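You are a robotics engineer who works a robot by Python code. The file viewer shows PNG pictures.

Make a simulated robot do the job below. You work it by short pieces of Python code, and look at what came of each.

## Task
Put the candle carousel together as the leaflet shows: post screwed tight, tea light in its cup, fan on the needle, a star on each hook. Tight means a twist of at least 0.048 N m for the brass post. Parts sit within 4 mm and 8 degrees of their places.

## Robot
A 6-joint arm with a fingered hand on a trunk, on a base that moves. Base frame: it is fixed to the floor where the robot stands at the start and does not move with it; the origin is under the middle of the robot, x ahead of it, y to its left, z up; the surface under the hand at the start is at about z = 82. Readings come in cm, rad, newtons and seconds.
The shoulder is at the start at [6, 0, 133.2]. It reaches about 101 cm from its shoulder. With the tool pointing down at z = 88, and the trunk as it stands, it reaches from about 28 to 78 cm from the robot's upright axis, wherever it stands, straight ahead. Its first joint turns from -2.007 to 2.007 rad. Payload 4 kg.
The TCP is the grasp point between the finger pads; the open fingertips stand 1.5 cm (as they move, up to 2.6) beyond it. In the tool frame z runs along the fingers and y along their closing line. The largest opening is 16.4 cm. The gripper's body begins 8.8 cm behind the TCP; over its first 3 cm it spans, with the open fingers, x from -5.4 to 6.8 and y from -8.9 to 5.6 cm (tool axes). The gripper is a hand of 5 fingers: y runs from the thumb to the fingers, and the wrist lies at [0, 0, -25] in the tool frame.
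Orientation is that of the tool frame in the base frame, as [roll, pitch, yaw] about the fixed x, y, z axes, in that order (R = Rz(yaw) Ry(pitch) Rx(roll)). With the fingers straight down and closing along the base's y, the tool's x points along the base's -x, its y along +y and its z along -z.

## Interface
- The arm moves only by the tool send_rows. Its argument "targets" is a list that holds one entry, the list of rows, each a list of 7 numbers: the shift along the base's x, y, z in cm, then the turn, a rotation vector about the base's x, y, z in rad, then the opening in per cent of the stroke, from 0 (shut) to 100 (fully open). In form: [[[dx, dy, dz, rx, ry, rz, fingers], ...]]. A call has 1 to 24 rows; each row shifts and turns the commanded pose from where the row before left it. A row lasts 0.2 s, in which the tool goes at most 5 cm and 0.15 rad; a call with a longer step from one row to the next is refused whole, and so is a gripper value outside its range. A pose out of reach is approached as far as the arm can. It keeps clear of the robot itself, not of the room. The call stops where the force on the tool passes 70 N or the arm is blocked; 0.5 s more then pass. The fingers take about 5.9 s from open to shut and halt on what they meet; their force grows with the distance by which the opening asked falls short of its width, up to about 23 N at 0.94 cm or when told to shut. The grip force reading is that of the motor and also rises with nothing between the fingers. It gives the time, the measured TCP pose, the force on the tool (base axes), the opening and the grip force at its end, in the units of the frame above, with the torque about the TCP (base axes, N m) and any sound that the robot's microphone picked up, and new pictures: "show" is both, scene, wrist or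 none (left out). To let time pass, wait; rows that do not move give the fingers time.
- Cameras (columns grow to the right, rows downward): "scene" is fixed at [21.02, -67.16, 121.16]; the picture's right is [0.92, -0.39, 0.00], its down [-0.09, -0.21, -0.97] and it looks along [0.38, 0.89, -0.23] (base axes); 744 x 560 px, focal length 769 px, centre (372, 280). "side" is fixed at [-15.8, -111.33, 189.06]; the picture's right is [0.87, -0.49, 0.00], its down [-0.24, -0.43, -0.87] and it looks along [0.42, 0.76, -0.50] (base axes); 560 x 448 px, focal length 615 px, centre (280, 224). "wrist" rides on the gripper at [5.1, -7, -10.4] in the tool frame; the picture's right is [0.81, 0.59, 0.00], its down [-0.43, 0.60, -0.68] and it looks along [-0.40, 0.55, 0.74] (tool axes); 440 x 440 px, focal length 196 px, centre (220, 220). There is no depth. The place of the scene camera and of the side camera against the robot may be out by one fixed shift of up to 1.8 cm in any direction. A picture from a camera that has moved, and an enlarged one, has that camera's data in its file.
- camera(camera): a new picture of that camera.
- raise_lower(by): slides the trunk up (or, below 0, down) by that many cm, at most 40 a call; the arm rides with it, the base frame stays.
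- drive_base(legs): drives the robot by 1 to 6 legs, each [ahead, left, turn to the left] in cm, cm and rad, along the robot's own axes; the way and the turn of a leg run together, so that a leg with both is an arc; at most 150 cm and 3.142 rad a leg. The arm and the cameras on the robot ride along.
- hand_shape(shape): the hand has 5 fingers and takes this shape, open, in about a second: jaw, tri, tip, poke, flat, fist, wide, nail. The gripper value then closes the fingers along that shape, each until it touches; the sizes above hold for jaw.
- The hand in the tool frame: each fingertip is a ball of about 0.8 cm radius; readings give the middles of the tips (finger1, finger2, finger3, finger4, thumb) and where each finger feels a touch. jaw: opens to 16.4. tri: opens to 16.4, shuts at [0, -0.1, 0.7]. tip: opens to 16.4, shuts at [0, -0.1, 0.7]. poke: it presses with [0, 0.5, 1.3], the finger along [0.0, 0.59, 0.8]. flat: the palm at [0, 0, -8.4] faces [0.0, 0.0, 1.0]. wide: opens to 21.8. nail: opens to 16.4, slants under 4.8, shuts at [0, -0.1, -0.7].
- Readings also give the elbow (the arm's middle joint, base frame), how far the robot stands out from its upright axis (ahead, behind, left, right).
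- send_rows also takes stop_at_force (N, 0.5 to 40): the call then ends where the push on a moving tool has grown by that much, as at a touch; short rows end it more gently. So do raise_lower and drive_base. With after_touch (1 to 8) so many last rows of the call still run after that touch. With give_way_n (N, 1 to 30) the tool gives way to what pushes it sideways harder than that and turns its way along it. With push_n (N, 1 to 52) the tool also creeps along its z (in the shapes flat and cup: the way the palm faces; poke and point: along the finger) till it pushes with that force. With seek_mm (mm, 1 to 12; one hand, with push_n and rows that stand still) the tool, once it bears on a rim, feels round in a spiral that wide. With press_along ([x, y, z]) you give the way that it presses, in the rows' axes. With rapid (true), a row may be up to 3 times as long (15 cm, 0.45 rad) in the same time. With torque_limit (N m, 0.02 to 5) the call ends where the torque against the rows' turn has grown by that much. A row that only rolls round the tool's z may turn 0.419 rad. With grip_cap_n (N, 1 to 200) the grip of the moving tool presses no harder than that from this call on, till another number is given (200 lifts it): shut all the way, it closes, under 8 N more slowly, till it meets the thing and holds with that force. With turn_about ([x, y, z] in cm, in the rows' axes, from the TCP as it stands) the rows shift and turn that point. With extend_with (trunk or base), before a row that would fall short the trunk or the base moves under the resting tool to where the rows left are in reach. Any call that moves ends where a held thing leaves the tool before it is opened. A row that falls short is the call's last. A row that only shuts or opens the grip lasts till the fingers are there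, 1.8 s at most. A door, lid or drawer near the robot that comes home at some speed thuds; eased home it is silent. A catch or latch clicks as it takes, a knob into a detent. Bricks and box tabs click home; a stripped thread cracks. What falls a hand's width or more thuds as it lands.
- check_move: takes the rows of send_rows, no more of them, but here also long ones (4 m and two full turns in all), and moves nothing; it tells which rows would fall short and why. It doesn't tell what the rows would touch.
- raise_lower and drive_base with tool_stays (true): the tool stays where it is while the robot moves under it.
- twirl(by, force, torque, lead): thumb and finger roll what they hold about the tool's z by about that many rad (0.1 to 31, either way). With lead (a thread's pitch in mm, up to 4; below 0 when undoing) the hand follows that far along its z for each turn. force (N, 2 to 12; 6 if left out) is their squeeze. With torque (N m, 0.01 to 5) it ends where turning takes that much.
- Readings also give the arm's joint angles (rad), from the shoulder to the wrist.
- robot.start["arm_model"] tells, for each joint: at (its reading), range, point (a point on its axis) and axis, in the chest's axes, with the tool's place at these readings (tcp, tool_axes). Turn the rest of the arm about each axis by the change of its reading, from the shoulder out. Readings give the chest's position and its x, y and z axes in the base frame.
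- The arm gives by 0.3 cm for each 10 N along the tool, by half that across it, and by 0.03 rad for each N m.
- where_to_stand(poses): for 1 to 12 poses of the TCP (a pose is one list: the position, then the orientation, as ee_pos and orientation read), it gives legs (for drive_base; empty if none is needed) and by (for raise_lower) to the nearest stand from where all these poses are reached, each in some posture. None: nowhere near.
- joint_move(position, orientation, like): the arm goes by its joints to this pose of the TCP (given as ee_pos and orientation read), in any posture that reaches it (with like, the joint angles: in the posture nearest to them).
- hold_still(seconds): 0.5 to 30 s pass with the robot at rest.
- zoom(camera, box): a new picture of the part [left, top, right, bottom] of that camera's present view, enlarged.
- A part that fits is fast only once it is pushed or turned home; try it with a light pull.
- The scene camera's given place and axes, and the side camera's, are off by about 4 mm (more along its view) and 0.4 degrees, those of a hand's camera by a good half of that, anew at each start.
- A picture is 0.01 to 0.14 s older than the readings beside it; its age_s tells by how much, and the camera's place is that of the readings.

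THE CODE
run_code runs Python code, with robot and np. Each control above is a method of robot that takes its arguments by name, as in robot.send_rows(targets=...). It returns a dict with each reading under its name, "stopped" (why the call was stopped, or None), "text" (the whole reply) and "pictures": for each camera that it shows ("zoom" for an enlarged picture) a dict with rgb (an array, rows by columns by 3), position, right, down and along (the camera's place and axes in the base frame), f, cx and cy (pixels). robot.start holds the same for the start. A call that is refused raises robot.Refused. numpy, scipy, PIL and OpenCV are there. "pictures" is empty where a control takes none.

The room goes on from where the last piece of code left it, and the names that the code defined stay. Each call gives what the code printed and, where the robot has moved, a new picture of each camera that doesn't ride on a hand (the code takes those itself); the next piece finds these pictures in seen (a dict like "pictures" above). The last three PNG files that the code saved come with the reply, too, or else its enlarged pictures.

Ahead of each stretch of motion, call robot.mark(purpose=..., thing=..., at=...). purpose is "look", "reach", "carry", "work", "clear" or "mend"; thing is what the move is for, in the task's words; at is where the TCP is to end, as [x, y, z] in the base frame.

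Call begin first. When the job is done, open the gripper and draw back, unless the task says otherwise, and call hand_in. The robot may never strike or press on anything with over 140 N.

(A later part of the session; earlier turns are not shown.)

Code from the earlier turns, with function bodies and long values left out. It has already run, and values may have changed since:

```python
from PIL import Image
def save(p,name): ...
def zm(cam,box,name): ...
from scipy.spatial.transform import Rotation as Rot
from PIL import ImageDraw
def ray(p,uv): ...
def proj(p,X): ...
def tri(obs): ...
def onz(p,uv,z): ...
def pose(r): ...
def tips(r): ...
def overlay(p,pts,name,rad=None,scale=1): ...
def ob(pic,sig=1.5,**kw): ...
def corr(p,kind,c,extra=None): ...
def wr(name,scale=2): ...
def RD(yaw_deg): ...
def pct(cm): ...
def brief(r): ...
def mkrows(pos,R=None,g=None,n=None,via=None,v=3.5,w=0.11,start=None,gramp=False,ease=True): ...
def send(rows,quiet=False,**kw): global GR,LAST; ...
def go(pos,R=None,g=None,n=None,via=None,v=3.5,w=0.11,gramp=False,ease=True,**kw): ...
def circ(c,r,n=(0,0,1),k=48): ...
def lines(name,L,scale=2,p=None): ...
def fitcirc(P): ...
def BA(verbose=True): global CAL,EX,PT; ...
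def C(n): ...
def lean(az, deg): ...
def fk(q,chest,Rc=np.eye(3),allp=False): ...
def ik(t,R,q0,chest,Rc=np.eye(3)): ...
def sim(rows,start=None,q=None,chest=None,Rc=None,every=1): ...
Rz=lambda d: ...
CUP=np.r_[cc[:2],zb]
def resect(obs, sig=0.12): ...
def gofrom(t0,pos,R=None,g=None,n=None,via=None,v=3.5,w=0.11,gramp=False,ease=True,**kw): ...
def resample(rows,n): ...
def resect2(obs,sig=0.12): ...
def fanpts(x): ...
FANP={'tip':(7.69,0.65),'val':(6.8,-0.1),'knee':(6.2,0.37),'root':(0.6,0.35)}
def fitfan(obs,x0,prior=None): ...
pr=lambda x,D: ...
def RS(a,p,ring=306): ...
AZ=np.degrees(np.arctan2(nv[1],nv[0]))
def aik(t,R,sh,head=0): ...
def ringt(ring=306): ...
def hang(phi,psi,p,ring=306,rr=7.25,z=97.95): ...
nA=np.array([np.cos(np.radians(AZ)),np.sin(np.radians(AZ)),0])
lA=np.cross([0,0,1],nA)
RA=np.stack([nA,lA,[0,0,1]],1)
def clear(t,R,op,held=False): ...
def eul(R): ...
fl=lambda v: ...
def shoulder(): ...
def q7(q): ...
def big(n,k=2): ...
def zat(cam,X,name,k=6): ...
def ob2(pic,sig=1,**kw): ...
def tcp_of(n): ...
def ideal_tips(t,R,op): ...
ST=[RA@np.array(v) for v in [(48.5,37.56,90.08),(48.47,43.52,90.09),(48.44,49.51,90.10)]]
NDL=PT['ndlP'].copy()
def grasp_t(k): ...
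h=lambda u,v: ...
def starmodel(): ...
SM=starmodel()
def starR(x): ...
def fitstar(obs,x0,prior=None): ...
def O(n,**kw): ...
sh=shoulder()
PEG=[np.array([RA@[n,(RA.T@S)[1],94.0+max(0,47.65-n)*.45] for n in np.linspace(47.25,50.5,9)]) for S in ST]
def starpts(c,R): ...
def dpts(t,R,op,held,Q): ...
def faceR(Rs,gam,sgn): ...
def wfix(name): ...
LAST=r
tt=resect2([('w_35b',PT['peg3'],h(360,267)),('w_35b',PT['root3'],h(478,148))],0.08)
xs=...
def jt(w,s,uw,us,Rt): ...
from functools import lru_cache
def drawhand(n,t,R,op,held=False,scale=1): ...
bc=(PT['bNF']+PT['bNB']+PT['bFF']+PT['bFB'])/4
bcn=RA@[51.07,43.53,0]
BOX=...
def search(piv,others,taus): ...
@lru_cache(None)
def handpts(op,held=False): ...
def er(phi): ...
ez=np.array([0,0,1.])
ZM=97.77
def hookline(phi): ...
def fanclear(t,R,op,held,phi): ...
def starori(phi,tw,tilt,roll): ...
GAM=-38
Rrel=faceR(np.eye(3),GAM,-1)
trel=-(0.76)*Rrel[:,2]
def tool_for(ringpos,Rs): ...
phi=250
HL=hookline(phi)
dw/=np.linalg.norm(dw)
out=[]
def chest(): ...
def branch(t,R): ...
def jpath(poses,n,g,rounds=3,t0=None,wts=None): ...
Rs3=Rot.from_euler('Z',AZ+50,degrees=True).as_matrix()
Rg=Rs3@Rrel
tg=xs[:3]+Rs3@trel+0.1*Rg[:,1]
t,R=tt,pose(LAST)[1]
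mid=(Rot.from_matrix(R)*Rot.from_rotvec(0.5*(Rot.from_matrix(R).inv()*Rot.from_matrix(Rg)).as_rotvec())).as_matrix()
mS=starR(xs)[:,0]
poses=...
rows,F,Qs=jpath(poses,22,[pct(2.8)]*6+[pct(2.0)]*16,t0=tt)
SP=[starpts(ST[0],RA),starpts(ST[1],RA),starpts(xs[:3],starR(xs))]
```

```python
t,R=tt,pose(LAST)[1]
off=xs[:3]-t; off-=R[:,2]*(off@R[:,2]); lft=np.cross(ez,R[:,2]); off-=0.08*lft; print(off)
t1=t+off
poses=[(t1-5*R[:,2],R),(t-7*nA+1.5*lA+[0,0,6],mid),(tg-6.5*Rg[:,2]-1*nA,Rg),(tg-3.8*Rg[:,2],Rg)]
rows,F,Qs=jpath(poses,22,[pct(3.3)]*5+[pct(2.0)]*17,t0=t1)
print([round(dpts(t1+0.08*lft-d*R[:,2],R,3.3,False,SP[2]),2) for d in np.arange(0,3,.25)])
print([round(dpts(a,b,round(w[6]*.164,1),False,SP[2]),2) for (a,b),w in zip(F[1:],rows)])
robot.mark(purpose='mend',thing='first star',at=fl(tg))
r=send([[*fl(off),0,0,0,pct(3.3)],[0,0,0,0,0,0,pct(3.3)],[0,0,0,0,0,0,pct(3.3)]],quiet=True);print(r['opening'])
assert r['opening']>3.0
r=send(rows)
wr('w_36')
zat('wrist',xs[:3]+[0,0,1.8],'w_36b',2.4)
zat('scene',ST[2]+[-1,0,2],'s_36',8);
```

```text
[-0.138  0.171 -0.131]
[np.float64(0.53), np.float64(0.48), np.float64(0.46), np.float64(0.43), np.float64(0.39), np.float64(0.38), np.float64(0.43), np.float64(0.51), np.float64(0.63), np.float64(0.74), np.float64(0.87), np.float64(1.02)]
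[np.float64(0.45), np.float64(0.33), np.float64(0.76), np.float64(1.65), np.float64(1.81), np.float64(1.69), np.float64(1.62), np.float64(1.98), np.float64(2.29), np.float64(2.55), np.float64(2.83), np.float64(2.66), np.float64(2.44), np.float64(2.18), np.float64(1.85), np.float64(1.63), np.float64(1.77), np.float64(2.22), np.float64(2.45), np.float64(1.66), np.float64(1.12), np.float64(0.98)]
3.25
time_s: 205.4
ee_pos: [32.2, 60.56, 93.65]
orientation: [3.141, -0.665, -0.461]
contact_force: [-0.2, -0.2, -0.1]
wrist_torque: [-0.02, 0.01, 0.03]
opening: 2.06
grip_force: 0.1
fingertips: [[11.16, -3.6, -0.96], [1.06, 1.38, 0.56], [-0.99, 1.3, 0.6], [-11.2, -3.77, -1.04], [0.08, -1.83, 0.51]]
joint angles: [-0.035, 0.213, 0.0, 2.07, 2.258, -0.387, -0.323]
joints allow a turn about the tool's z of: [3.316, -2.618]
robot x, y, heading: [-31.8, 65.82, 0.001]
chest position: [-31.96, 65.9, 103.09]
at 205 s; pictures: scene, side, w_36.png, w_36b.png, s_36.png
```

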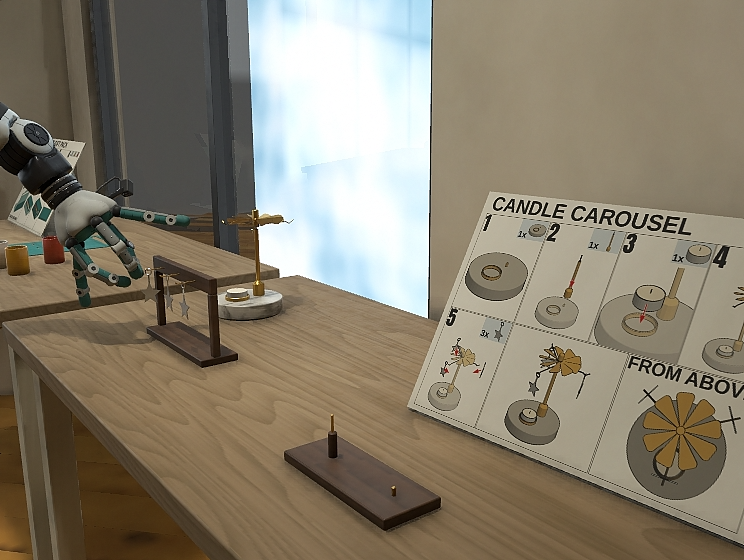

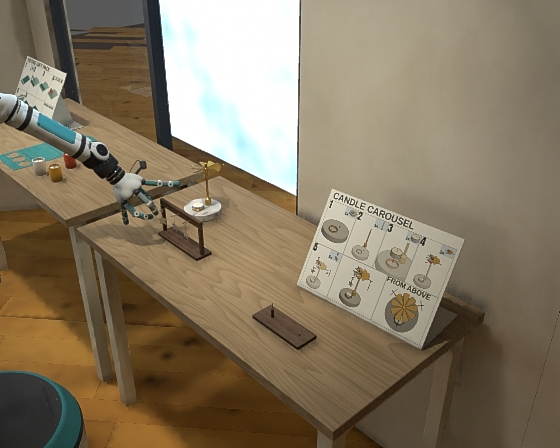

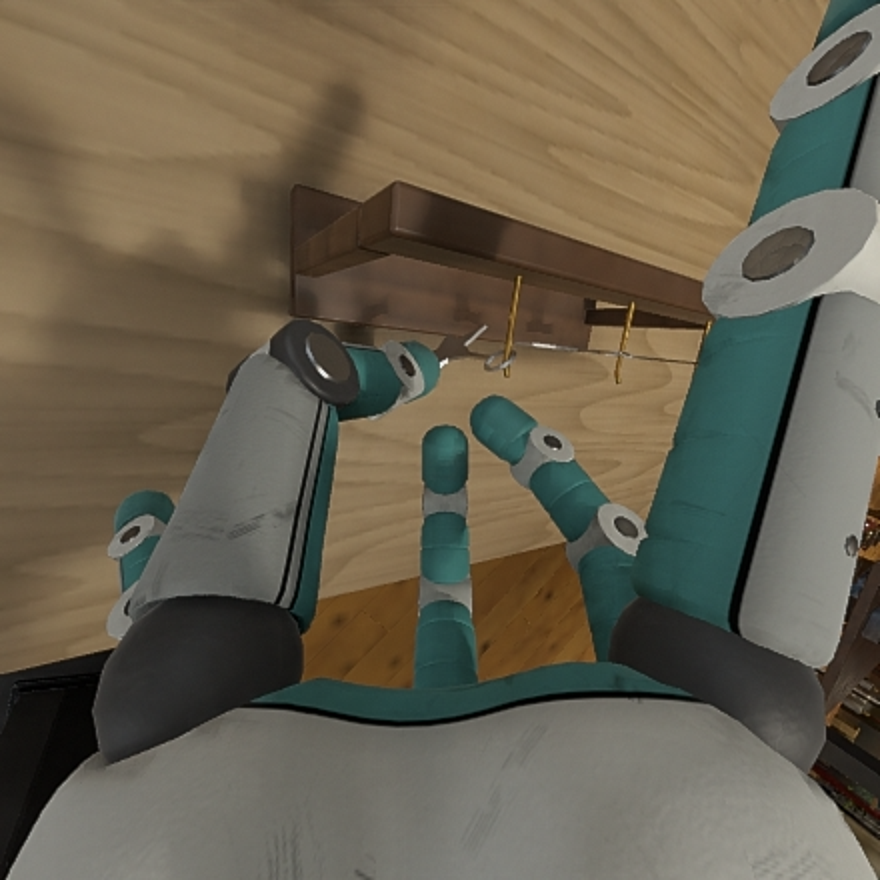

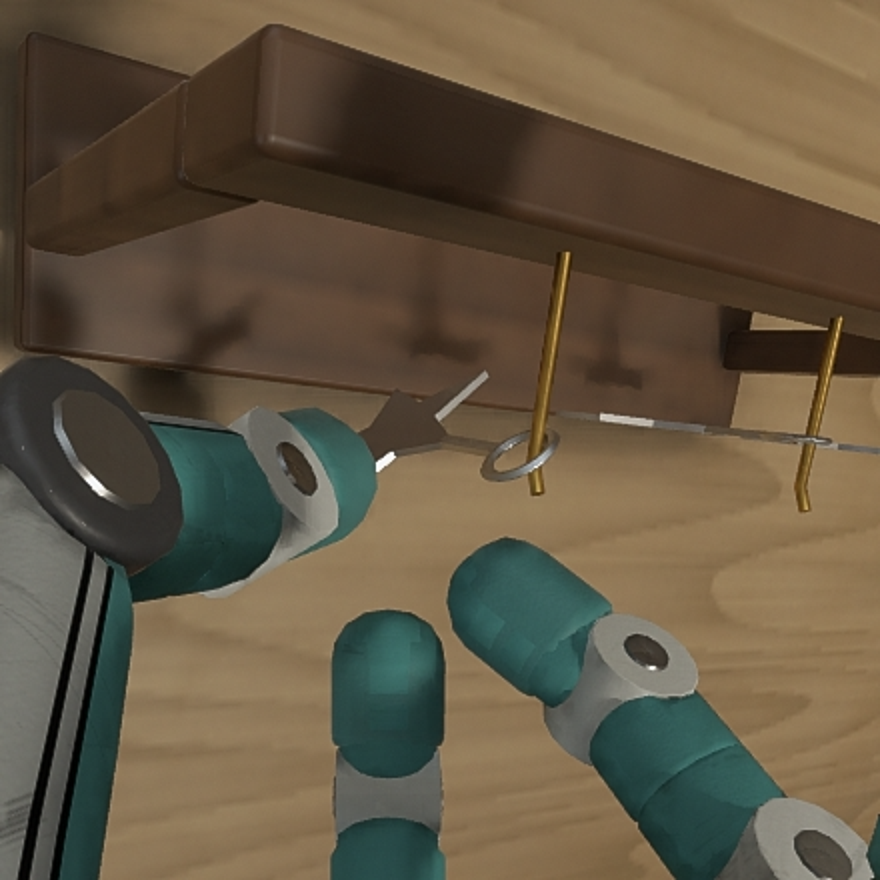

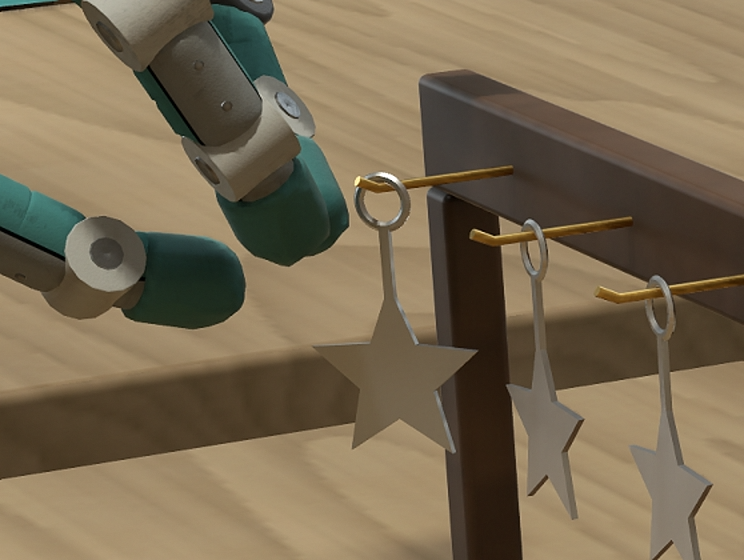

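```python
tt=resect2([('w_36b',PT['peg3'],h(537,493)),('w_36b',PT['root3'],h(564,254)),('w_36b',PT['peg2'],h(805,511)),('w_36b',PT['root2'],h(837,319))],0.12);print(tt,tg-3.8*Rg[:,2])
xs=fitstar(O('w_36b',ring=(520,456),R=(488,376))+O('s_36',ring=(383,201),L=(313,347),R=(477,350),BL=(352,449),BR=(453,452),nB=(400,419)),xs)
tg=xs[:3]+Rs3@trel+0.1*Rg[:,1]
r=gofrom(tt,tg,Rg,pct(2.0),n=7)
zat('wrist',xs[:3]+[0,0,1.8],'w_37',2.4)
zat('scene',ST[2]+[-1,0,2],'s_37',8);
zat('side',ST[2]+[-1,0,2],'d_37',10);
```

```text
resid [-0.004  0.033  0.012 -0.023 -0.024  0.017  0.001 -0.026] shift [-0.017  0.15  -0.062  0.001  0.     0.   ]
[32.528 60.542 93.687] [32.372 60.416 93.672]
star [34.939 59.224 90.108 55.619  0.501 -1.117] max resid 0.024
time_s: 207.0
ee_pos: [34.24, 59.47, 90.61]
orientation: [-3.14, -0.665, -0.461]
contact_force: [1.3, 0.1, 0.3]
wrist_torque: [0.01, -0.01, 0.0]
opening: 2.06
grip_force: 0.0
fingertips: [[11.16, -3.6, -0.96], [1.06, 1.38, 0.56], [-0.99, 1.3, 0.6], [-11.2, -3.77, -1.04], [0.08, -1.83, 0.51]]
joint angles: [-0.009, 0.307, 0.0, 2.03, 2.157, -0.34, -0.234]
joints allow a turn about the tool's z of: [3.142, -2.793]
robot x, y, heading: [-31.8, 65.82, 0.001]
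chest position: [-31.94, 65.89, 103.09]
at 207 s; pictures: scene, side, w_37.png, s_37.png, d_37.png
```

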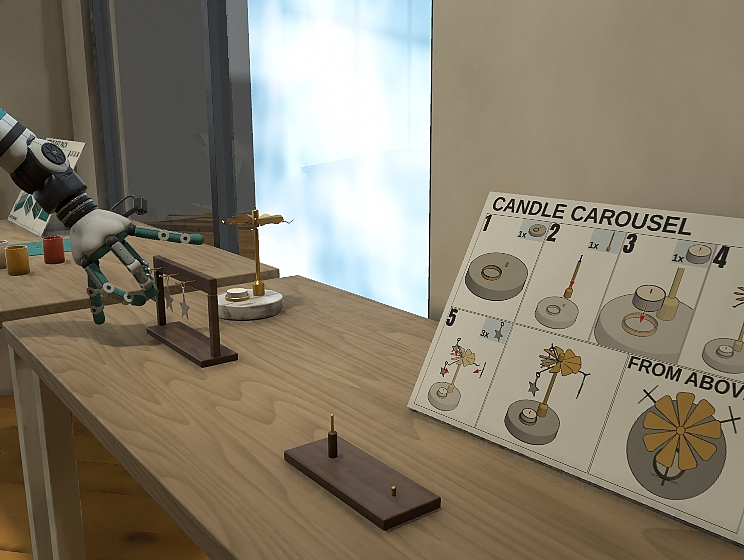

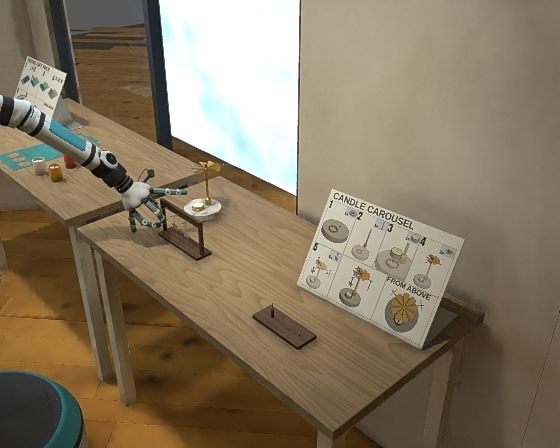

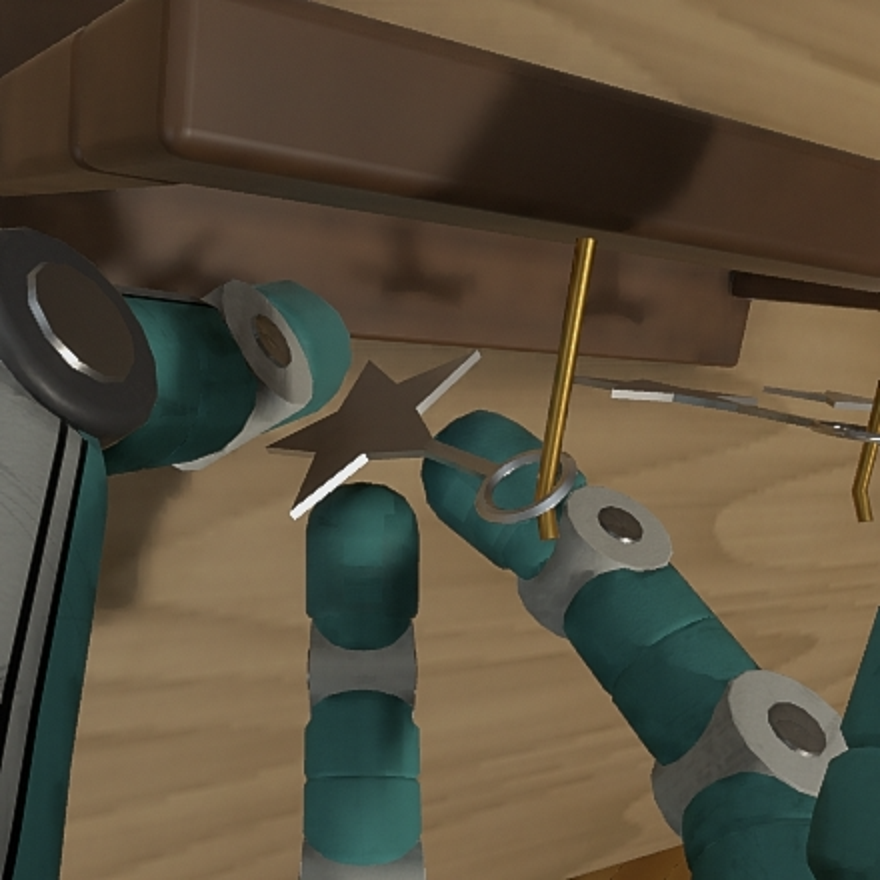

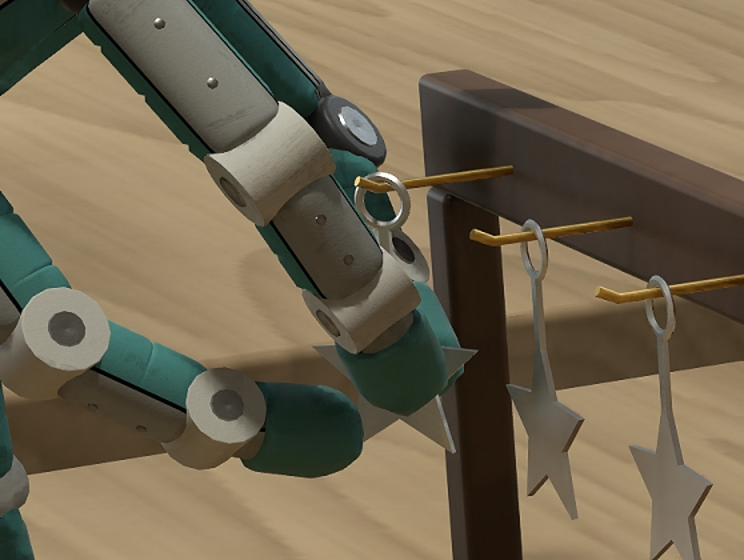

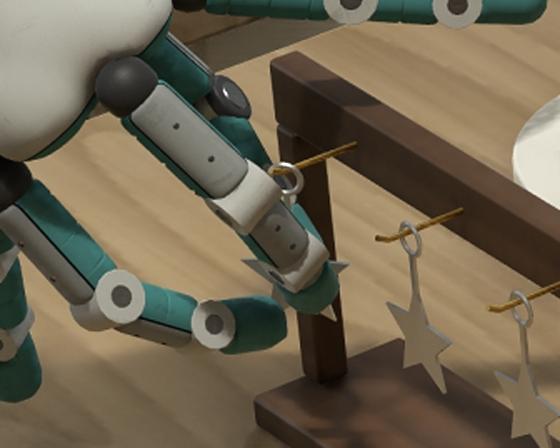

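```python
BOXW=[175,135,315,275]
r=send([[0,0,0,0,0,0,0]],grip_cap_n=5)
wfix('w_38a')
r=send([[0,0,0.1,0,0,0,0]]*3+[[0,0,0,0,0,0,0]]*5)
wfix('w_38b')
zat('scene',ST[2]+[-1,0,2],'s_38',10);
```

```text
time_s: 209.5
ee_pos: [34.25, 59.42, 90.66]
orientation: [-3.14, -0.668, -0.46]
contact_force: [-1.0, 1.2, 1.7]
mean force: [0.04, 0.22, 0.56]
wrist_torque: [0.0, -0.01, 0.0]
opening: 0.0
grip_force: 5.3
fingertips: [[9.52, -3.08, 0.18], [0.67, 0.52, 0.98], [-0.64, 0.75, 0.86], [-9.86, -3.27, -0.05], [-0.02, -0.68, 0.69]]
touch: [-, [0.29, 0.18, 1.03], -, -, [-0.01, -0.09, 0.67]]
joint angles: [-0.009, 0.307, 0.0, 2.028, 2.155, -0.339, -0.232]
joints allow a turn about the tool's z of: [3.142, -2.793]
robot x, y, heading: [-31.8, 65.82, 0.001]
chest position: [-31.97, 65.9, 103.1]
time_s: 211.2
ee_pos: [34.18, 59.36, 90.8]
orientation: [-3.141, -0.665, -0.46]
contact_force: [0.4, -0.1, 0.2]
mean force: [-0.12, 0.54, -0.1]
wrist_torque: [-0.03, 0.0, 0.04]
opening: 0.0
grip_force: 4.8
fingertips: [[9.31, -3.07, 0.28], [0.67, 0.52, 0.98], [-0.64, 0.75, 0.86], [-9.39, -3.03, 0.35], [-0.03, -0.71, 0.82]]
touch: [-, [0.27, 0.22, 0.88], -, -, [0.09, -0.15, 0.72]]
joint angles: [-0.007, 0.305, 0.0, 2.026, 2.171, -0.342, -0.25]
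joints allow a turn about the tool's z of: [3.316, -2.793]
robot x, y, heading: [-31.8, 65.82, 0.001]
chest position: [-31.95, 65.9, 103.09]
at 211 s; pictures: scene, side, w_38a.png, w_38b.png, s_38.png
```

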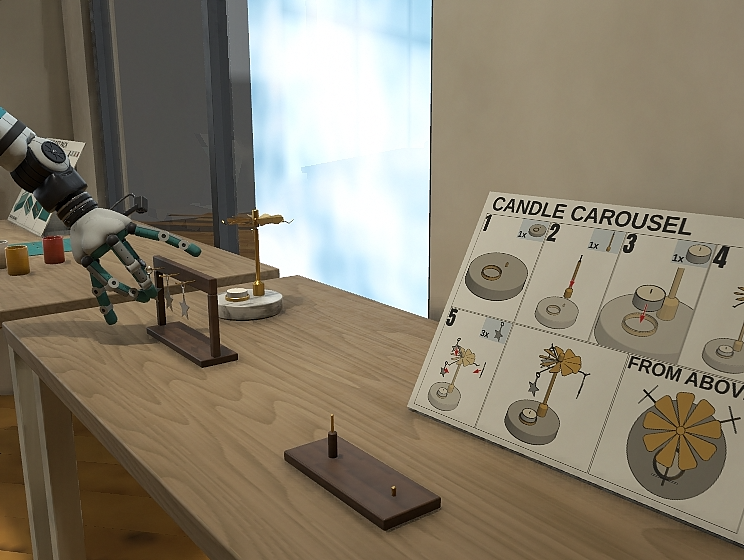

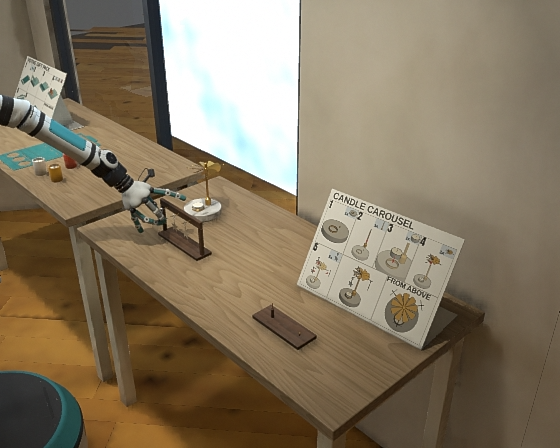

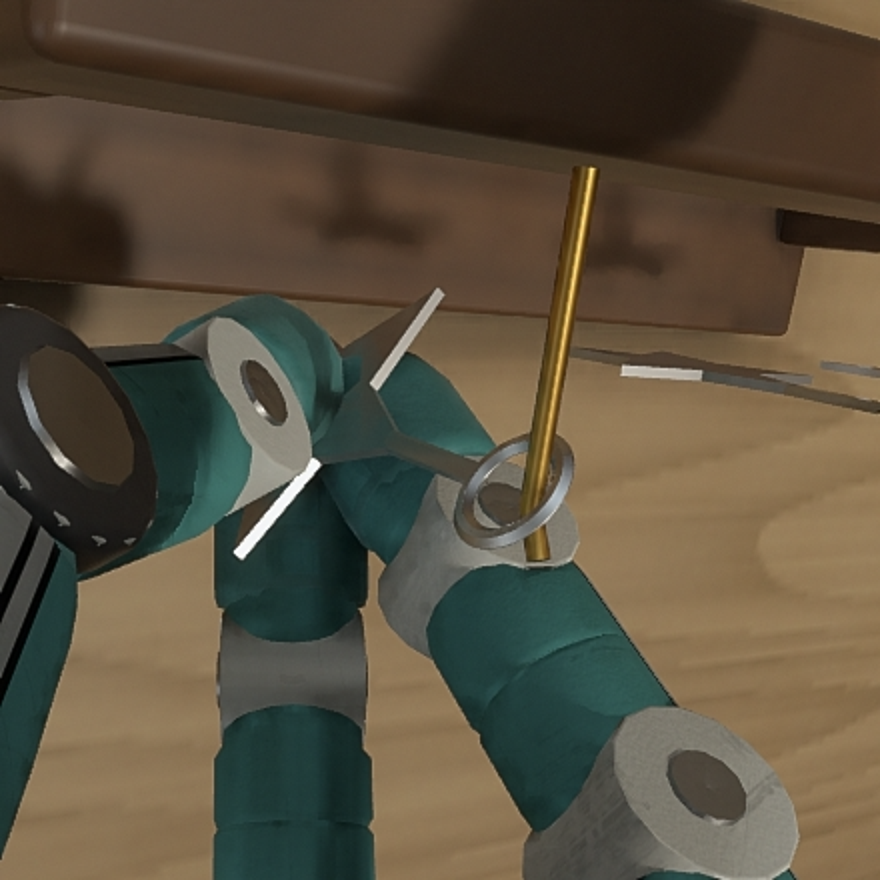

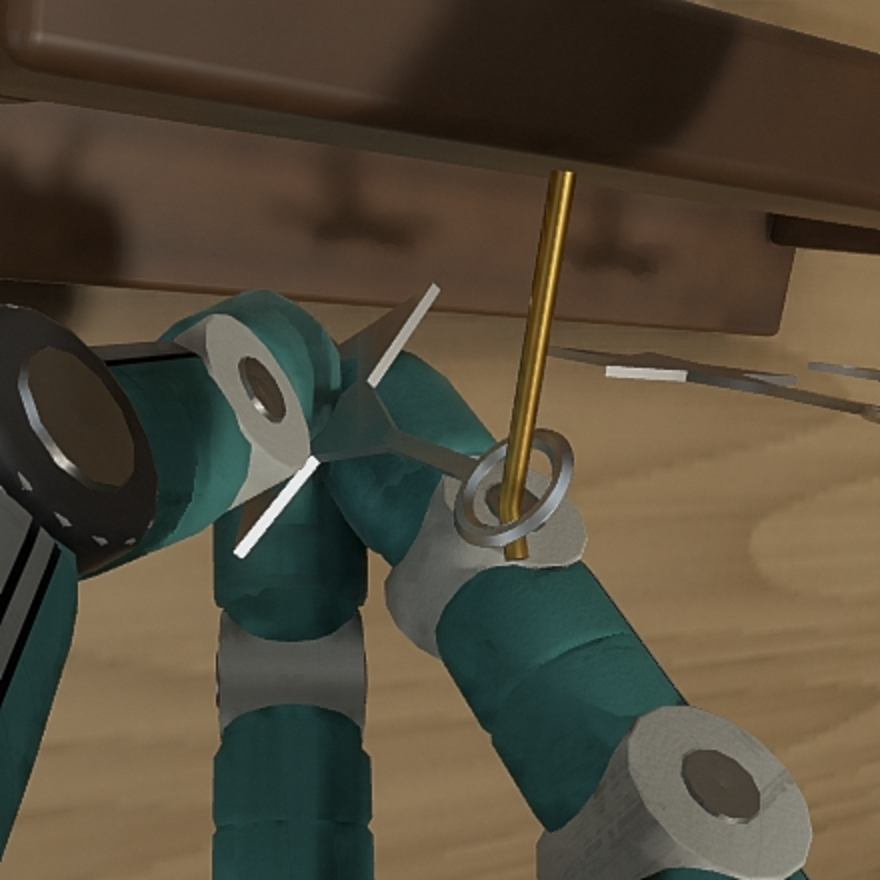

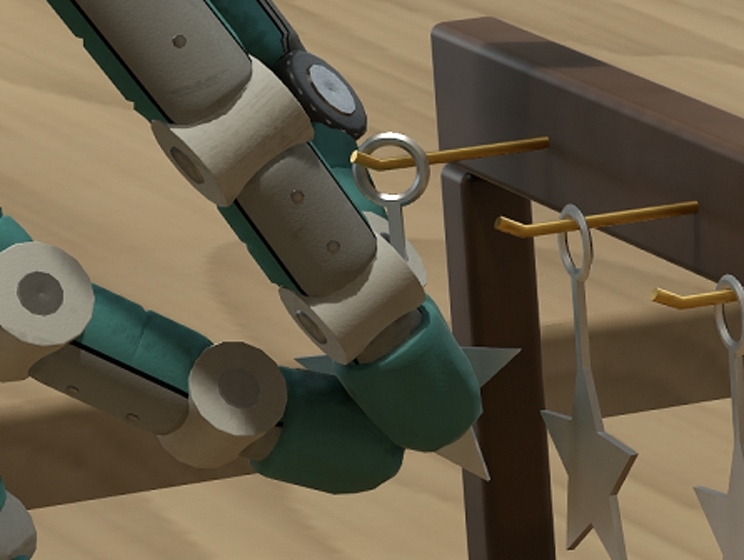

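```python
for k in list(SM):
    if k not in('ring','c') and not k.endswith('m'): SM[k+'m']=SM[k]*[0,1,1]
tt=resect2([('w_38b',PT['peg3'],h(516,555)),('w_38b',PT['root3'],h(563,174))],0.08);print(tt,tg+[0,0,.3])
xg=fitstar(O('w_38b',ring=(514,488),Rm=(436,287),Lm=(238,554),nURm=(371,382),nULm=(315,459))+O('s_38',ring=(391,168),L=(295,359),R=(520,350),BR=(487,479)),[*xs[:3],AZ+55,0,0])
ringp=xg[:3]+starR(xg)@SM['ring'];print(RA.T@ringp,RA.T@PT['peg3'])
R=pose(LAST)[1];print('in tool',R.T@(xg[:3]-tt),R.T@(ringp-tt),R.T@starR(xg)[:,0])
def starlines(c,R):
    o=[SM[k] for k in 'nUL L nL BL nB BR nR R nUR'.split()];return [np.array(o)@R.T+c,circ(c+R@SM['ring'],.58,R[:,0])]
lines('w_38b',starlines(xg[:3],starR(xg))+[PEG[2]]);lines('s_38',starlines(xg[:3],starR(xg))+[PEG[2]],1)
```

```text
resid [-0.015  0.03  -0.007 -0.05 ] shift [ 0.064  0.122 -0.032  0.001 -0.     0.   ]
[34.507 59.282 90.961] [34.476 59.344 91.007]
star [35.035 59.078 90.327 69.019  1.326 -1.383] max resid 0.014
[47.798 49.42  93.945] [47.231 49.504 94.19 ]
in tool [ 0.052 -0.051  0.846] [ 2.21  -0.128 -2.059] [-0.088 -0.995 -0.039]
at 211 s; pictures: w_38b_o.png, s_38_o.png
```

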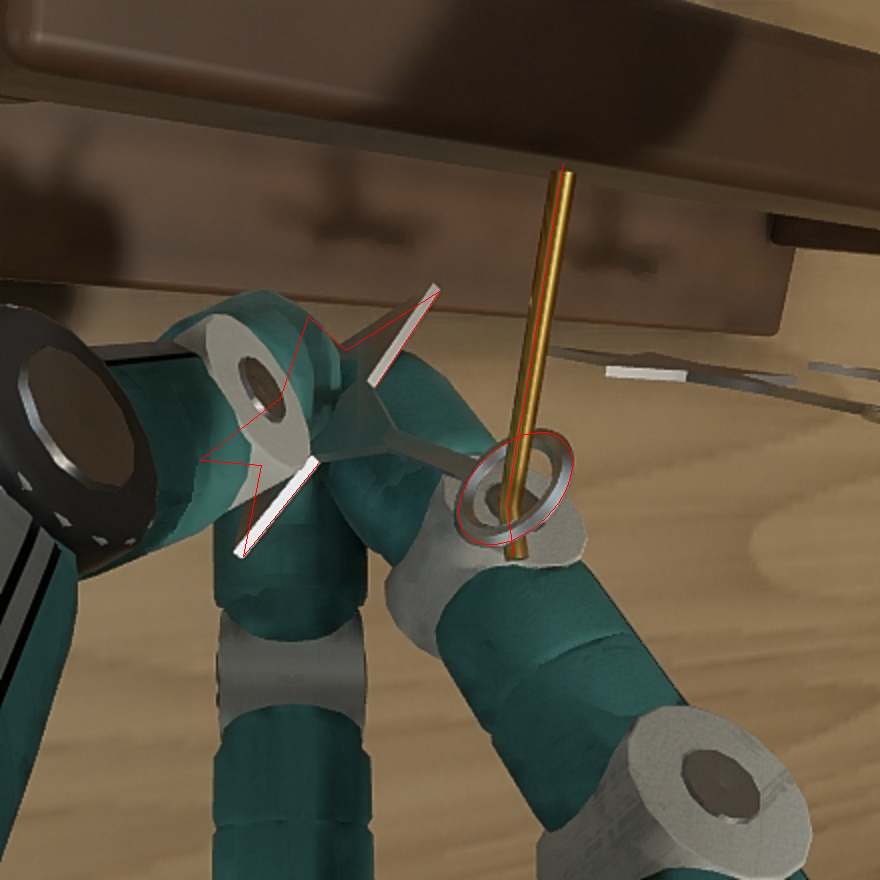

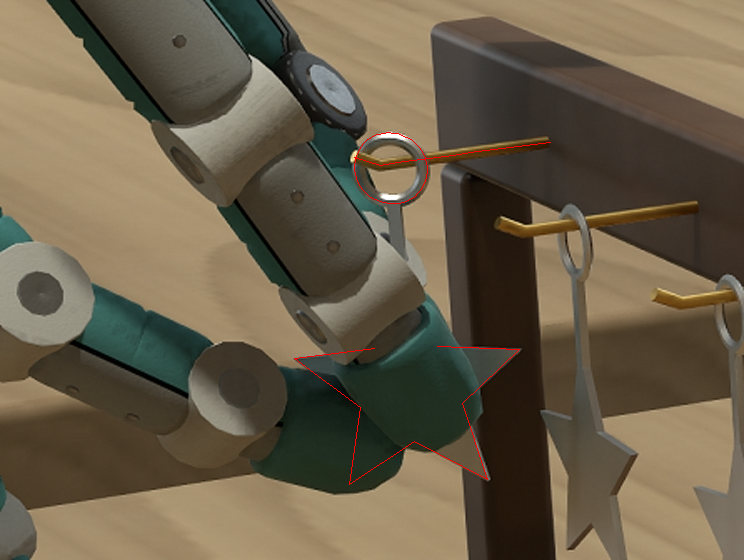

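```python
cb,e=fitcirc([onz(C('w_12'),h(*uv),84.7) for uv in [(279,225),(586,225),(432,64),(305,125),(557,122),(318,335),(540,340)]]);print(cb,e)
BASEC=cb[:2]
def baseclear(t,R,op,held):
    H=handpts(op,held);X=H[:,:3]@R.T+t
    cyl=lambda c,r0,z1:(np.hypot(np.maximum(np.linalg.norm(X[:,:2]-c,axis=1)-r0,0),np.maximum(X[:,2]-z1,0))-H[:,3]).min()
    return min(cyl(BASEC,cb[2],84.78),cyl(CUP[:2],2.25,86.4),cyl(CUP[:2],.1,87),cyl(NDL[:2],1.1,87.5),(X[:,2]-H[:,3]).min()-82)
def setgrip(x,t,R):
    global Rrel,trel
    Rrel=starR(x).T@R;trel=starR(x).T@(t-x[:3])
Rrel0,trel0=Rrel.copy(),trel.copy()
setgrip(xg,tt,pose(LAST)[1])
def allclear(t,R,phi,both=True):
    c=np.r_[fanclear(t,R,0,True,phi),clear(t,R,0,True)[0],baseclear(t,R,0,True)]
    if both: c=np.minimum(c,np.r_[fanclear(t,R,2.,False,phi),clear(t,R,2.,False)[0],baseclear(t,R,2.,False)])
    return c
for phi in (190,220,250,280,310):
  HL=hookline(phi);dw=(HL[4]-HL[0]);dw/=np.linalg.norm(dw);out=[]
  for tw in range(5,45,5):
    for tilt in (0,5,10,15,20):
      for roll in (-30,-25,-20,-15,-10,-5):
        Rs=starori(phi,tw,tilt,roll);t,R=tool_for(HL[2],Rs)
        c=allclear(t,R,phi,phi in(190,310));al=np.degrees(np.arccos(Rs[:,0]@dw))
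        if c.min()>0.75: out.append((round(al),tw,tilt,roll,round(np.degrees(np.arccos(Rs[2,2]))),np.round(c,1),round(np.degrees(np.arcsin(-R[2,2]))),round(np.degrees(np.arctan2(R[1,2],R[0,2]))),aik(t,R,shoulder())))
  print(phi)
  for o in sorted(out,key=lambda o:o[0]+o[4]*0.7)[:7]: print(' ',o)
```

```text
[53.512 70.724  6.61 ] 0.1668974072043552
190
  (24, 15, 20, -20, 28, array([0.8, 2.2, 1. , 8.1, 1.3]), 30, -80, array([-0.34 ,  1.219,  0.542, -1.021,  1.616,  3.045]))
  (26, 20, 20, -20, 28, array([0.8, 1.9, 1. , 7.7, 1.4]), 30, -75, array([-0.342,  1.102,  0.759, -1.042,  1.494,  3.088]))
  (31, 20, 15, -20, 25, array([0.8, 2.4, 1. , 7.9, 1.3]), 31, -72, array([-0.339,  1.056,  0.835, -1.038,  1.43 , -3.099]))
  (29, 25, 20, -20, 28, array([0.8, 1.7, 1. , 7.2, 1.4]), 30, -70, array([-0.341,  1.017,  0.914, -1.072,  1.388,  3.108]))
  (33, 25, 15, -20, 25, array([1. , 2.2, 1. , 7.4, 1.3]), 31, -67, array([-0.338,  0.979,  0.974, -1.071,  1.327, -3.086]))
  (29, 25, 20, -25, 32, array([1.3, 1.7, 1. , 7. , 0.9]), 26, -68, array([-0.351,  1.004,  0.981, -1.168,  1.365, -3.101]))
  (33, 30, 20, -20, 28, array([0.8, 1.4, 1. , 6.7, 1.5]), 30, -65, array([-0.339,  0.947,  1.041, -1.109,  1.288,  3.12 ]))
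220
  (24, 15, 20, -20, 28, array([0.8, 2.2, 1. , 5.5, 1.3]), 30, -50, array([-0.259,  0.798,  1.306, -1.263,  0.963,  3.112]))
  (22, 10, 20, -25, 32, array([0.9, 2.3, 1. , 5.6, 0.8]), 26, -53, array([-0.276,  0.84 ,  1.278, -1.337,  1.04 , -3.068]))
  (26, 20, 20, -20, 28, array([0.8, 1.9, 1. , 5.2, 1.3]), 30, -45, array([-0.245,  0.754,  1.383, -1.322,  0.871,  3.122]))
  (24, 15, 20, -25, 32, array([1.1, 2.1, 1. , 5.2, 1. ]), 26, -48, array([-0.263,  0.793,  1.362, -1.403,  0.95 , -3.045]))
  (26, 20, 20, -25, 32, array([1.3, 2. , 1. , 4.7, 1. ]), 26, -43, array([-0.247,  0.75 ,  1.437, -1.478,  0.861, -3.018]))
  (31, 20, 15, -20, 25, array([0.8, 2.4, 1. , 5.1, 1. ]), 31, -42, array([-0.235,  0.733,  1.41 , -1.322,  0.813, -3.089]))
  (29, 25, 20, -20, 28, array([0.8, 1.7, 1. , 4.6, 1.3]), 30, -40, array([-0.228,  0.715,  1.451, -1.388,  0.779,  3.135]))
250
  (24, 15, 20, -20, 28, array([0.8, 2.2, 1. , 3.7, 1.3]), 30, -20, array([-0.089,  0.673,  1.524, -1.7  ,  0.38 , -3.114]))
  (22, 10, 20, -25, 32, array([0.9, 2.3, 1. , 3.3, 1. ]), 26, -23, array([-0.111,  0.693,  1.537, -1.877,  0.478, -2.885]))
  (26, 20, 20, -20, 28, array([0.8, 1.9, 1. , 3.4, 1.3]), 30, -15, array([-0.061,  0.657,  1.55 , -1.854,  0.291, -3.024]))
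  (21, 5, 20, -30, 36, array([1. , 2.4, 1. , 3.1, 0.8]), 21, -26, array([-0.132,  0.723,  1.538, -1.973,  0.589, -2.741]))
  (24, 15, 20, -25, 32, array([1.1, 2.1, 1. , 3. , 1. ]), 26, -18, array([-0.082,  0.675,  1.569, -2.05 ,  0.398, -2.773]))
  (22, 10, 20, -30, 36, array([1.3, 2.3, 1. , 2.9, 0.8]), 21, -21, array([-0.103,  0.701,  1.576, -2.138,  0.518, -2.634]))
  (28, 15, 15, -25, 29, array([0.8, 2.7, 1. , 3. , 1. ]), 27, -15, array([-0.07 ,  0.667,  1.573, -2.091,  0.348, -2.665]))
280
  (24, 15, 20, -20, 28, array([0.8, 2.2, 1. , 5.9, 1.7]), 30, 10, array([ 0.091,  0.758,  1.377,  1.651,  0.228, -0.562]))
  (22, 10, 20, -25, 32, array([0.9, 2.3, 1. , 4.8, 1.2]), 26, 7, array([ 0.078,  0.756,  1.428,  2.264,  0.239, -1.119]))
  (26, 20, 20, -20, 28, array([0.8, 1.9, 1. , 6. , 1.9]), 30, 15, array([ 0.118,  0.775,  1.346,  1.536,  0.324, -0.505]))
  (21, 5, 20, -30, 36, array([1. , 2.4, 1. , 3.5, 1. ]), 21, 4, array([ 0.061,  0.762,  1.467,  2.714,  0.312, -1.515]))
  (24, 15, 20, -25, 32, array([1.1, 2.1, 1. , 4.8, 1.4]), 26, 12, array([ 0.106,  0.77 ,  1.402,  1.987,  0.315, -0.9  ]))
  (22, 10, 20, -30, 36, array([1.3, 2.3, 1. , 3.5, 1. ]), 21, 9, array([ 0.092,  0.773,  1.447,  2.403,  0.357, -1.262]))
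  (28, 15, 15, -25, 29, array([0.8, 2.7, 1. , 5.1, 1. ]), 27, 15, array([ 0.116,  0.776,  1.384,  1.833,  0.342, -0.677]))
310
  (24, 15, 20, -20, 28, array([0.8, 2.2, 1. , 8.2, 2.7]), 30, 40, array([ 0.19 ,  1.084,  0.792,  1.128,  0.834, -0.283]))
  (22, 10, 20, -25, 32, array([0.9, 2.3, 1. , 6.2, 1.8]), 26, 37, array([ 0.189,  1.045,  0.907,  1.309,  0.767, -0.415]))
  (26, 20, 20, -20, 28, array([0.8, 1.9, 1. , 8.6, 2.7]), 30, 45, array([ 0.204,  1.17 ,  0.633,  1.084,  0.954, -0.256]))
  (21, 5, 20, -30, 36, array([1. , 2.4, 1. , 4.3, 1.1]), 21, 34, array([ 0.184,  1.018,  1.001,  1.512,  0.72 , -0.57 ]))
  (24, 15, 20, -25, 32, array([1.1, 2.1, 1. , 6.5, 2.2]), 26, 42, array([ 0.205,  1.114,  0.78 ,  1.248,  0.876, -0.378]))
  (22, 10, 20, -30, 36, array([1.3, 2.3, 1. , 4.5, 1.5]), 21, 39, array([ 0.202,  1.077,  0.894,  1.428,  0.82 , -0.514]))
  (28, 15, 15, -25, 29, array([0.8, 2.7, 1. , 7. , 1.2]), 27, 45, array([ 0.209,  1.146,  0.713,  1.198,  0.928, -0.246]))
at 211 s; pictures: none, as the robot has not moved
```

```python
def star_of(t,R): Rs=R@Rrel.T;return t-Rs@trel,Rs
def starclear(t,R,phi):
    X=starpts(*star_of(t,R));rr=np.linalg.norm(X[:,:2]-NDL[:2],axis=1)
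    rack=min(np.linalg.norm(np.maximum(np.abs((X-c)@RA)-h_,0),axis=1).min() for c,h_ in BOX)
    W=np.vstack([hookline(phi+k) for k in (0,120,240)]+PEG)
    return min(rack,np.linalg.norm(X[:,None]-W[None],axis=2).min(),np.hypot(np.maximum(rr-5.3,0),np.maximum(np.abs(X[:,2]-(ZM+1.3))-0.7,0)).min())
def report(F,Qs,rows,phi,held=True,left=()):
    for (a,b),q,w in zip(F[1:],Qs[1:],rows):
        op=0 if held else round(w[6]*.164,1)
        ex=np.vstack(PEG+[starpts(ST[j],RA) for j in left])
        print(a,q[4:],'fan',np.round(fanclear(a,b,op,held,phi).min(),1),'rack',np.round(clear(a,b,op,held)[0],1),'base',np.round(baseclear(a,b,op,held),1),'pegs',np.round(dpts(a,b,op,held,ex),1),'star',np.round(starclear(a,b,phi),1) if held else '',round(np.linalg.norm(w[:3]),1),round(np.linalg.norm(w[3:6]),3))
phi=249.7;HL=hookline(phi);dw=(HL[4]-HL[0]);dw/=np.linalg.norm(dw);print(HL[0],HL[4],PT['h1'],PT['v1'])
RsH=starori(phi,15,20,-21)
tp,Rp=tool_for(HL[0]-1.3*dw,RsH)
R=pose(LAST)[1]
wd=[[*fl(0.08*lA+0.13*ez-0.1*nA),0,0,0,0],[*fl(-0.25*nA+0.05*ez),0,0,0,0],[*fl(-0.35*nA+0.05*ez),0,0,0,0],[*fl(-0.5*nA),0,0,0,0]]
t1=tt+np.array(wd)[:,:3].sum(0)
poses=[(t1-1.5*nA+0.5*ez,R),(t1-1.5*nA+12*ez+1*lA,R),(tp+[-3,-2,6],Rp),(tp-1.2*dw,Rp),(tp,Rp)]
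rows,F,Qs=jpath(poses,20,0,t0=t1)
report(F,Qs,rows,phi,True,[0,1])
for s in (1.3,.8,.3,0,-.4,-.8,-1.16): print(s,allclear(*tool_for(HL[0]-s*dw,RsH),phi,False))
```

```text
[53.394 64.415 98.42 ] [53.703 65.249 97.67 ] [53.383 64.38  98.511] [53.694 65.236 97.783]
[33.05  59.013 91.289] [ 2.175 -0.339 -0.26 ] fan 13.1 rack 1.2 base 2.6 pegs 1.9 star 0.6 0.3 0.0
[32.41  58.825 91.805] [ 2.184 -0.342 -0.272] fan 13.7 rack 1.2 base 3.1 pegs 1.9 star 1.3 0.8 0.002
[32.228 58.656 93.24 ] [ 2.228 -0.364 -0.32 ] fan 13.9 rack 2.5 base 4.5 pegs 1.0 star 1.6 1.5 0.009
[32.221 58.578 95.299] [ 2.296 -0.401 -0.393] fan 14.1 rack 3.7 base 6.5 pegs 0.6 star 1.5 2.1 0.009
[32.183 58.697 97.903] [ 2.386 -0.451 -0.488] fan 14.6 rack 4.3 base 9.0 pegs 2.6 star 2.1 2.6 0.004
[ 32.761  58.837 100.33 ] [ 2.432 -0.489 -0.557] fan 15.0 rack 5.3 base 11.4 pegs 4.8 star 4.2 2.5 0.019
[ 34.262  58.688 101.986] [ 2.401 -0.5   -0.567] fan 14.8 rack 6.0 base 12.7 pegs 5.9 star 5.2 2.2 0.047
[ 36.101  58.419 102.986] [ 2.33  -0.494 -0.542] fan 14.3 rack 4.4 base 13.4 pegs 4.4 star 5.8 2.1 0.057
[ 38.061  58.194 103.583] [ 2.241 -0.48  -0.501] fan 13.7 rack 2.7 base 13.7 pegs 3.2 star 6.2 2.1 0.06
[ 40.077  58.092 103.881] [ 2.142 -0.461 -0.449] fan 13.1 rack 1.0 base 13.6 pegs 2.5 star 6.5 2.0 0.061
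[ 42.11   58.157 103.922] [ 2.036 -0.438 -0.391] fan 12.1 rack 0.2 base 13.4 pegs 1.8 star 7.0 2.0 0.061
[ 44.135  58.399 103.79 ] [ 1.927 -0.415 -0.33 ] fan 10.3 rack 0.7 base 13.0 pegs 2.3 star 7.9 2.0 0.061
[ 46.131  58.81  103.459] [ 1.816 -0.392 -0.266] fan 8.5 rack 2.0 base 12.5 pegs 3.6 star 9.0 2.1 0.06
[ 48.075  59.378 102.875] [ 1.704 -0.371 -0.199] fan 6.5 rack 3.2 base 11.1 pegs 4.8 star 7.3 2.1 0.058
[ 49.931  60.073 101.92 ] [ 1.592 -0.352 -0.128] fan 4.5 rack 4.1 base 9.4 pegs 5.8 star 5.6 2.2 0.052
[ 51.602  60.808 100.393] [ 1.489 -0.342 -0.051] fan 2.2 rack 5.0 base 7.4 pegs 6.6 star 4.2 2.4 0.038
[52.544 61.252 98.61 ] [ 1.433 -0.348  0.011] fan 0.6 rack 4.9 base 5.4 pegs 6.8 star 3.1 2.1 0.002
[53.142 61.689 97.326] [ 1.398 -0.355  0.052] fan 0.4 rack 4.2 base 3.9 pegs 6.3 star 2.2 1.5 0.001
[53.427 62.193 96.66 ] [ 1.386 -0.363  0.069] fan 0.5 rack 3.9 base 3.1 pegs 6.3 star 1.5 0.9 0.0
[53.504 62.407 96.469] [ 1.384 -0.366  0.073] fan 0.5 rack 3.8 base 2.8 pegs 6.3 star 1.2 0.3 0.0
1.3 [0.627 3.932 0.536 3.781 2.784]
0.8 [0.643 3.452 0.711 3.67  2.337]
0.3 [0.726 2.977 0.998 3.61  1.907]
0 [0.782 2.695 1.206 3.602 1.661]
-0.4 [0.847 2.323 1.093 3.561 1.352]
-0.8 [0.779 1.947 0.861 3.514 1.075]
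-1.16 [0.547 1.603 0.705 3.496 0.843]
at 211 s; pictures: none, as the robot has not moved
```

```python
def ringwire(c,Rs,HL):
    W=np.vstack([np.linspace(a,b,8) for a,b in zip(HL[:-1],HL[1:])]);X=circ(c,.58,Rs[:,0],36)
    return np.linalg.norm(X[:,None]-W[None],axis=2).min()-.08-.09
RsH=starori(phi,20,20,-23)
for s in (0,.4,.7,.9,1.1): print(s,[round(ringwire(HL[0]+s*dw+dz*ez,RsH,HL),2) for dz in (-.1,0,.1,.2)],allclear(*tool_for(HL[0]+s*dw,RsH),phi))
dap=-er(phi)*np.cos(.35)-ez*np.sin(.35)
tp,Rp=tool_for(PT['h1']-1.2*dap,RsH)
poses=[(t1-2*nA+0.5*ez,R),(t1-2.5*nA+14*ez+1*lA,R),(tp+[-4,-3.5,11],Rp),(tp-2.5*dap+ez,Rp),(tp,Rp)]
rows,F,Qs=jpath(poses,20,0,t0=t1)
report(F,Qs,rows,phi,True,[0,1]);print(robot.check_move(targets=[wd+rows])['text'])
```

```text
0 [np.float64(0.32), np.float64(0.35), np.float64(0.29), np.float64(0.22)] [1.14  2.488 1.215 2.978 1.002]
0.4 [np.float64(0.29), np.float64(0.35), np.float64(0.29), np.float64(0.22)] [1.228 2.119 1.102 2.964 0.636]
0.7 [np.float64(0.29), np.float64(0.35), np.float64(0.29), np.float64(0.22)] [1.035 1.848 0.931 2.972 0.369]
0.9 [np.float64(0.28), np.float64(0.35), np.float64(0.29), np.float64(0.22)] [0.906 1.67  0.835 2.985 0.197]
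1.1 [np.float64(0.1), np.float64(0.17), np.float64(0.24), np.float64(0.22)] [0.777 1.48  0.756 2.997 0.033]
[32.984 58.996 91.285] [ 2.174 -0.339 -0.258] fan 13.1 rack 1.1 base 2.6 pegs 1.9 star 0.6 0.4 0.0
[32.121 58.743 91.802] [ 2.178 -0.339 -0.267] fan 14.0 rack 1.1 base 3.1 pegs 2.0 star 1.6 1.0 0.002
[31.817 58.461 93.513] [ 2.226 -0.366 -0.32 ] fan 14.3 rack 2.7 base 4.7 pegs 1.2 star 1.7 1.8 0.012
[31.739 58.278 96.005] [ 2.304 -0.411 -0.405] fan 14.8 rack 4.4 base 7.1 pegs 1.4 star 1.9 2.5 0.013
[31.584 58.35  99.168] [ 2.408 -0.471 -0.517] fan 15.7 rack 5.5 base 10.3 pegs 4.0 star 3.5 3.2 0.005
[ 32.164  58.403 102.153] [ 2.46  -0.51  -0.598] fan 16.6 rack 7.2 base 13.1 pegs 6.7 star 6.1 3.0 0.025
[ 33.761  58.054 104.336] [ 2.427 -0.509 -0.616] fan 17.0 rack 7.0 base 14.9 pegs 6.5 star 7.6 2.7 0.058
[ 35.744  57.566 105.871] [ 2.353 -0.487 -0.598] fan 17.1 rack 5.8 base 16.1 pegs 5.4 star 8.8 2.6 0.07
[ 37.921  57.145 106.937] [ 2.255 -0.453 -0.559] fan 17.1 rack 4.8 base 16.7 pegs 4.9 star 9.5 2.5 0.075
[ 40.203  56.915 107.635] [ 2.141 -0.411 -0.506] fan 15.8 rack 4.1 base 17.1 pegs 5.0 star 10.2 2.4 0.078
[ 42.529  56.946 107.964] [ 2.015 -0.363 -0.444] fan 14.3 rack 3.9 base 17.1 pegs 5.1 star 11.0 2.3 0.08
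[ 44.855  57.209 107.927] [ 1.873 -0.315 -0.367] fan 12.5 rack 4.1 base 16.8 pegs 5.7 star 11.8 2.3 0.08
[ 47.121  57.697 107.337] [ 1.714 -0.269 -0.271] fan 10.4 rack 4.8 base 15.7 pegs 6.6 star 11.3 2.4 0.078
[ 49.198  58.34  105.96 ] [ 1.535 -0.232 -0.148] fan 8.5 rack 5.3 base 13.8 pegs 7.0 star 9.3 2.6 0.068
[ 50.853  58.96  103.634] [ 1.341 -0.217  0.014] fan 5.8 rack 5.1 base 11.2 pegs 6.7 star 7.1 2.9 0.043
[ 51.948  59.484 100.72 ] [ 1.154 -0.236  0.206] fan 3.0 rack 4.8 base 8.2 pegs 6.2 star 5.4 3.2 0.005
[52.738 60.259 98.463] [ 1.031 -0.256  0.339] fan 1.2 rack 4.2 base 5.7 pegs 5.8 star 4.0 2.5 0.007
[53.268 61.246 97.067] [ 0.99  -0.274  0.389] fan 0.9 rack 3.4 base 3.9 pegs 5.3 star 2.5 1.8 0.004
[53.552 62.03  96.379] [ 0.995 -0.287  0.393] fan 0.9 rack 3.0 base 2.9 pegs 5.1 star 1.5 1.1 0.0
[53.642 62.297 96.153] [ 0.997 -0.292  0.393] fan 0.9 rack 2.9 base 2.5 pegs 5.1 star 1.2 0.4 0.0
every row is in reach
fingertips at the last pose, as now bent (base frame): [[58.7, 67.2, 102.9], [54.5, 61.8, 96.2], [53.7, 61.4, 95.4], [49.2, 63.2, 87.2], [54.1, 62.8, 95.5]]
at 211 s; pictures: scene, side
```

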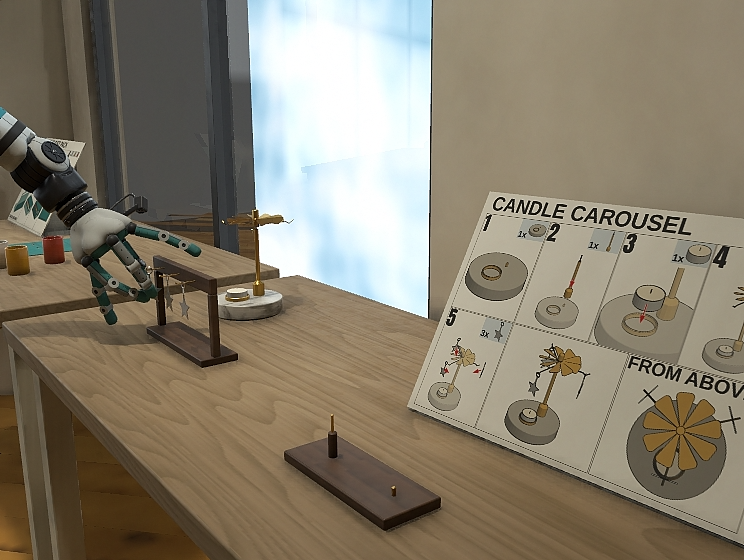

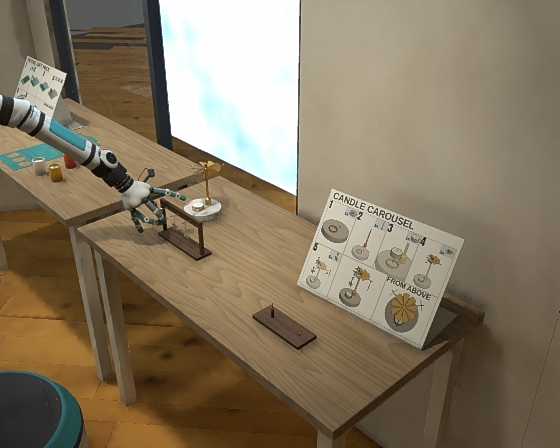

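```python
robot.mark(purpose='carry',thing='first star',at=fl(tool_for(HL[0]+.7*dw,RsH)[0]))
r=send(wd)
wfix('w_39')
zat('scene',ST[2]+[-1,0,2],'s_39',10);
```

```text
time_s: 212.4
ee_pos: [33.02, 59.01, 91.06]
orientation: [-3.139, -0.665, -0.461]
contact_force: [0.9, 0.8, 0.6]
wrist_torque: [0.0, 0.02, 0.0]
opening: 0.0
grip_force: 5.1
fingertips: [[9.31, -3.07, 0.28], [0.67, 0.52, 0.98], [-0.64, 0.75, 0.86], [-9.39, -3.03, 0.35], [-0.03, -0.71, 0.82]]
touch: [-, [0.26, 0.22, 0.85], -, -, [0.09, -0.32, 0.8]]
joint angles: [-0.002, 0.272, 0.0, 2.065, 2.157, -0.335, -0.239]
joints allow a turn about the tool's z of: [3.142, -2.793]
robot x, y, heading: [-31.8, 65.82, 0.001]
chest position: [-31.97, 65.89, 103.09]
at 212 s; pictures: scene, side, w_39.png, s_39.png
```

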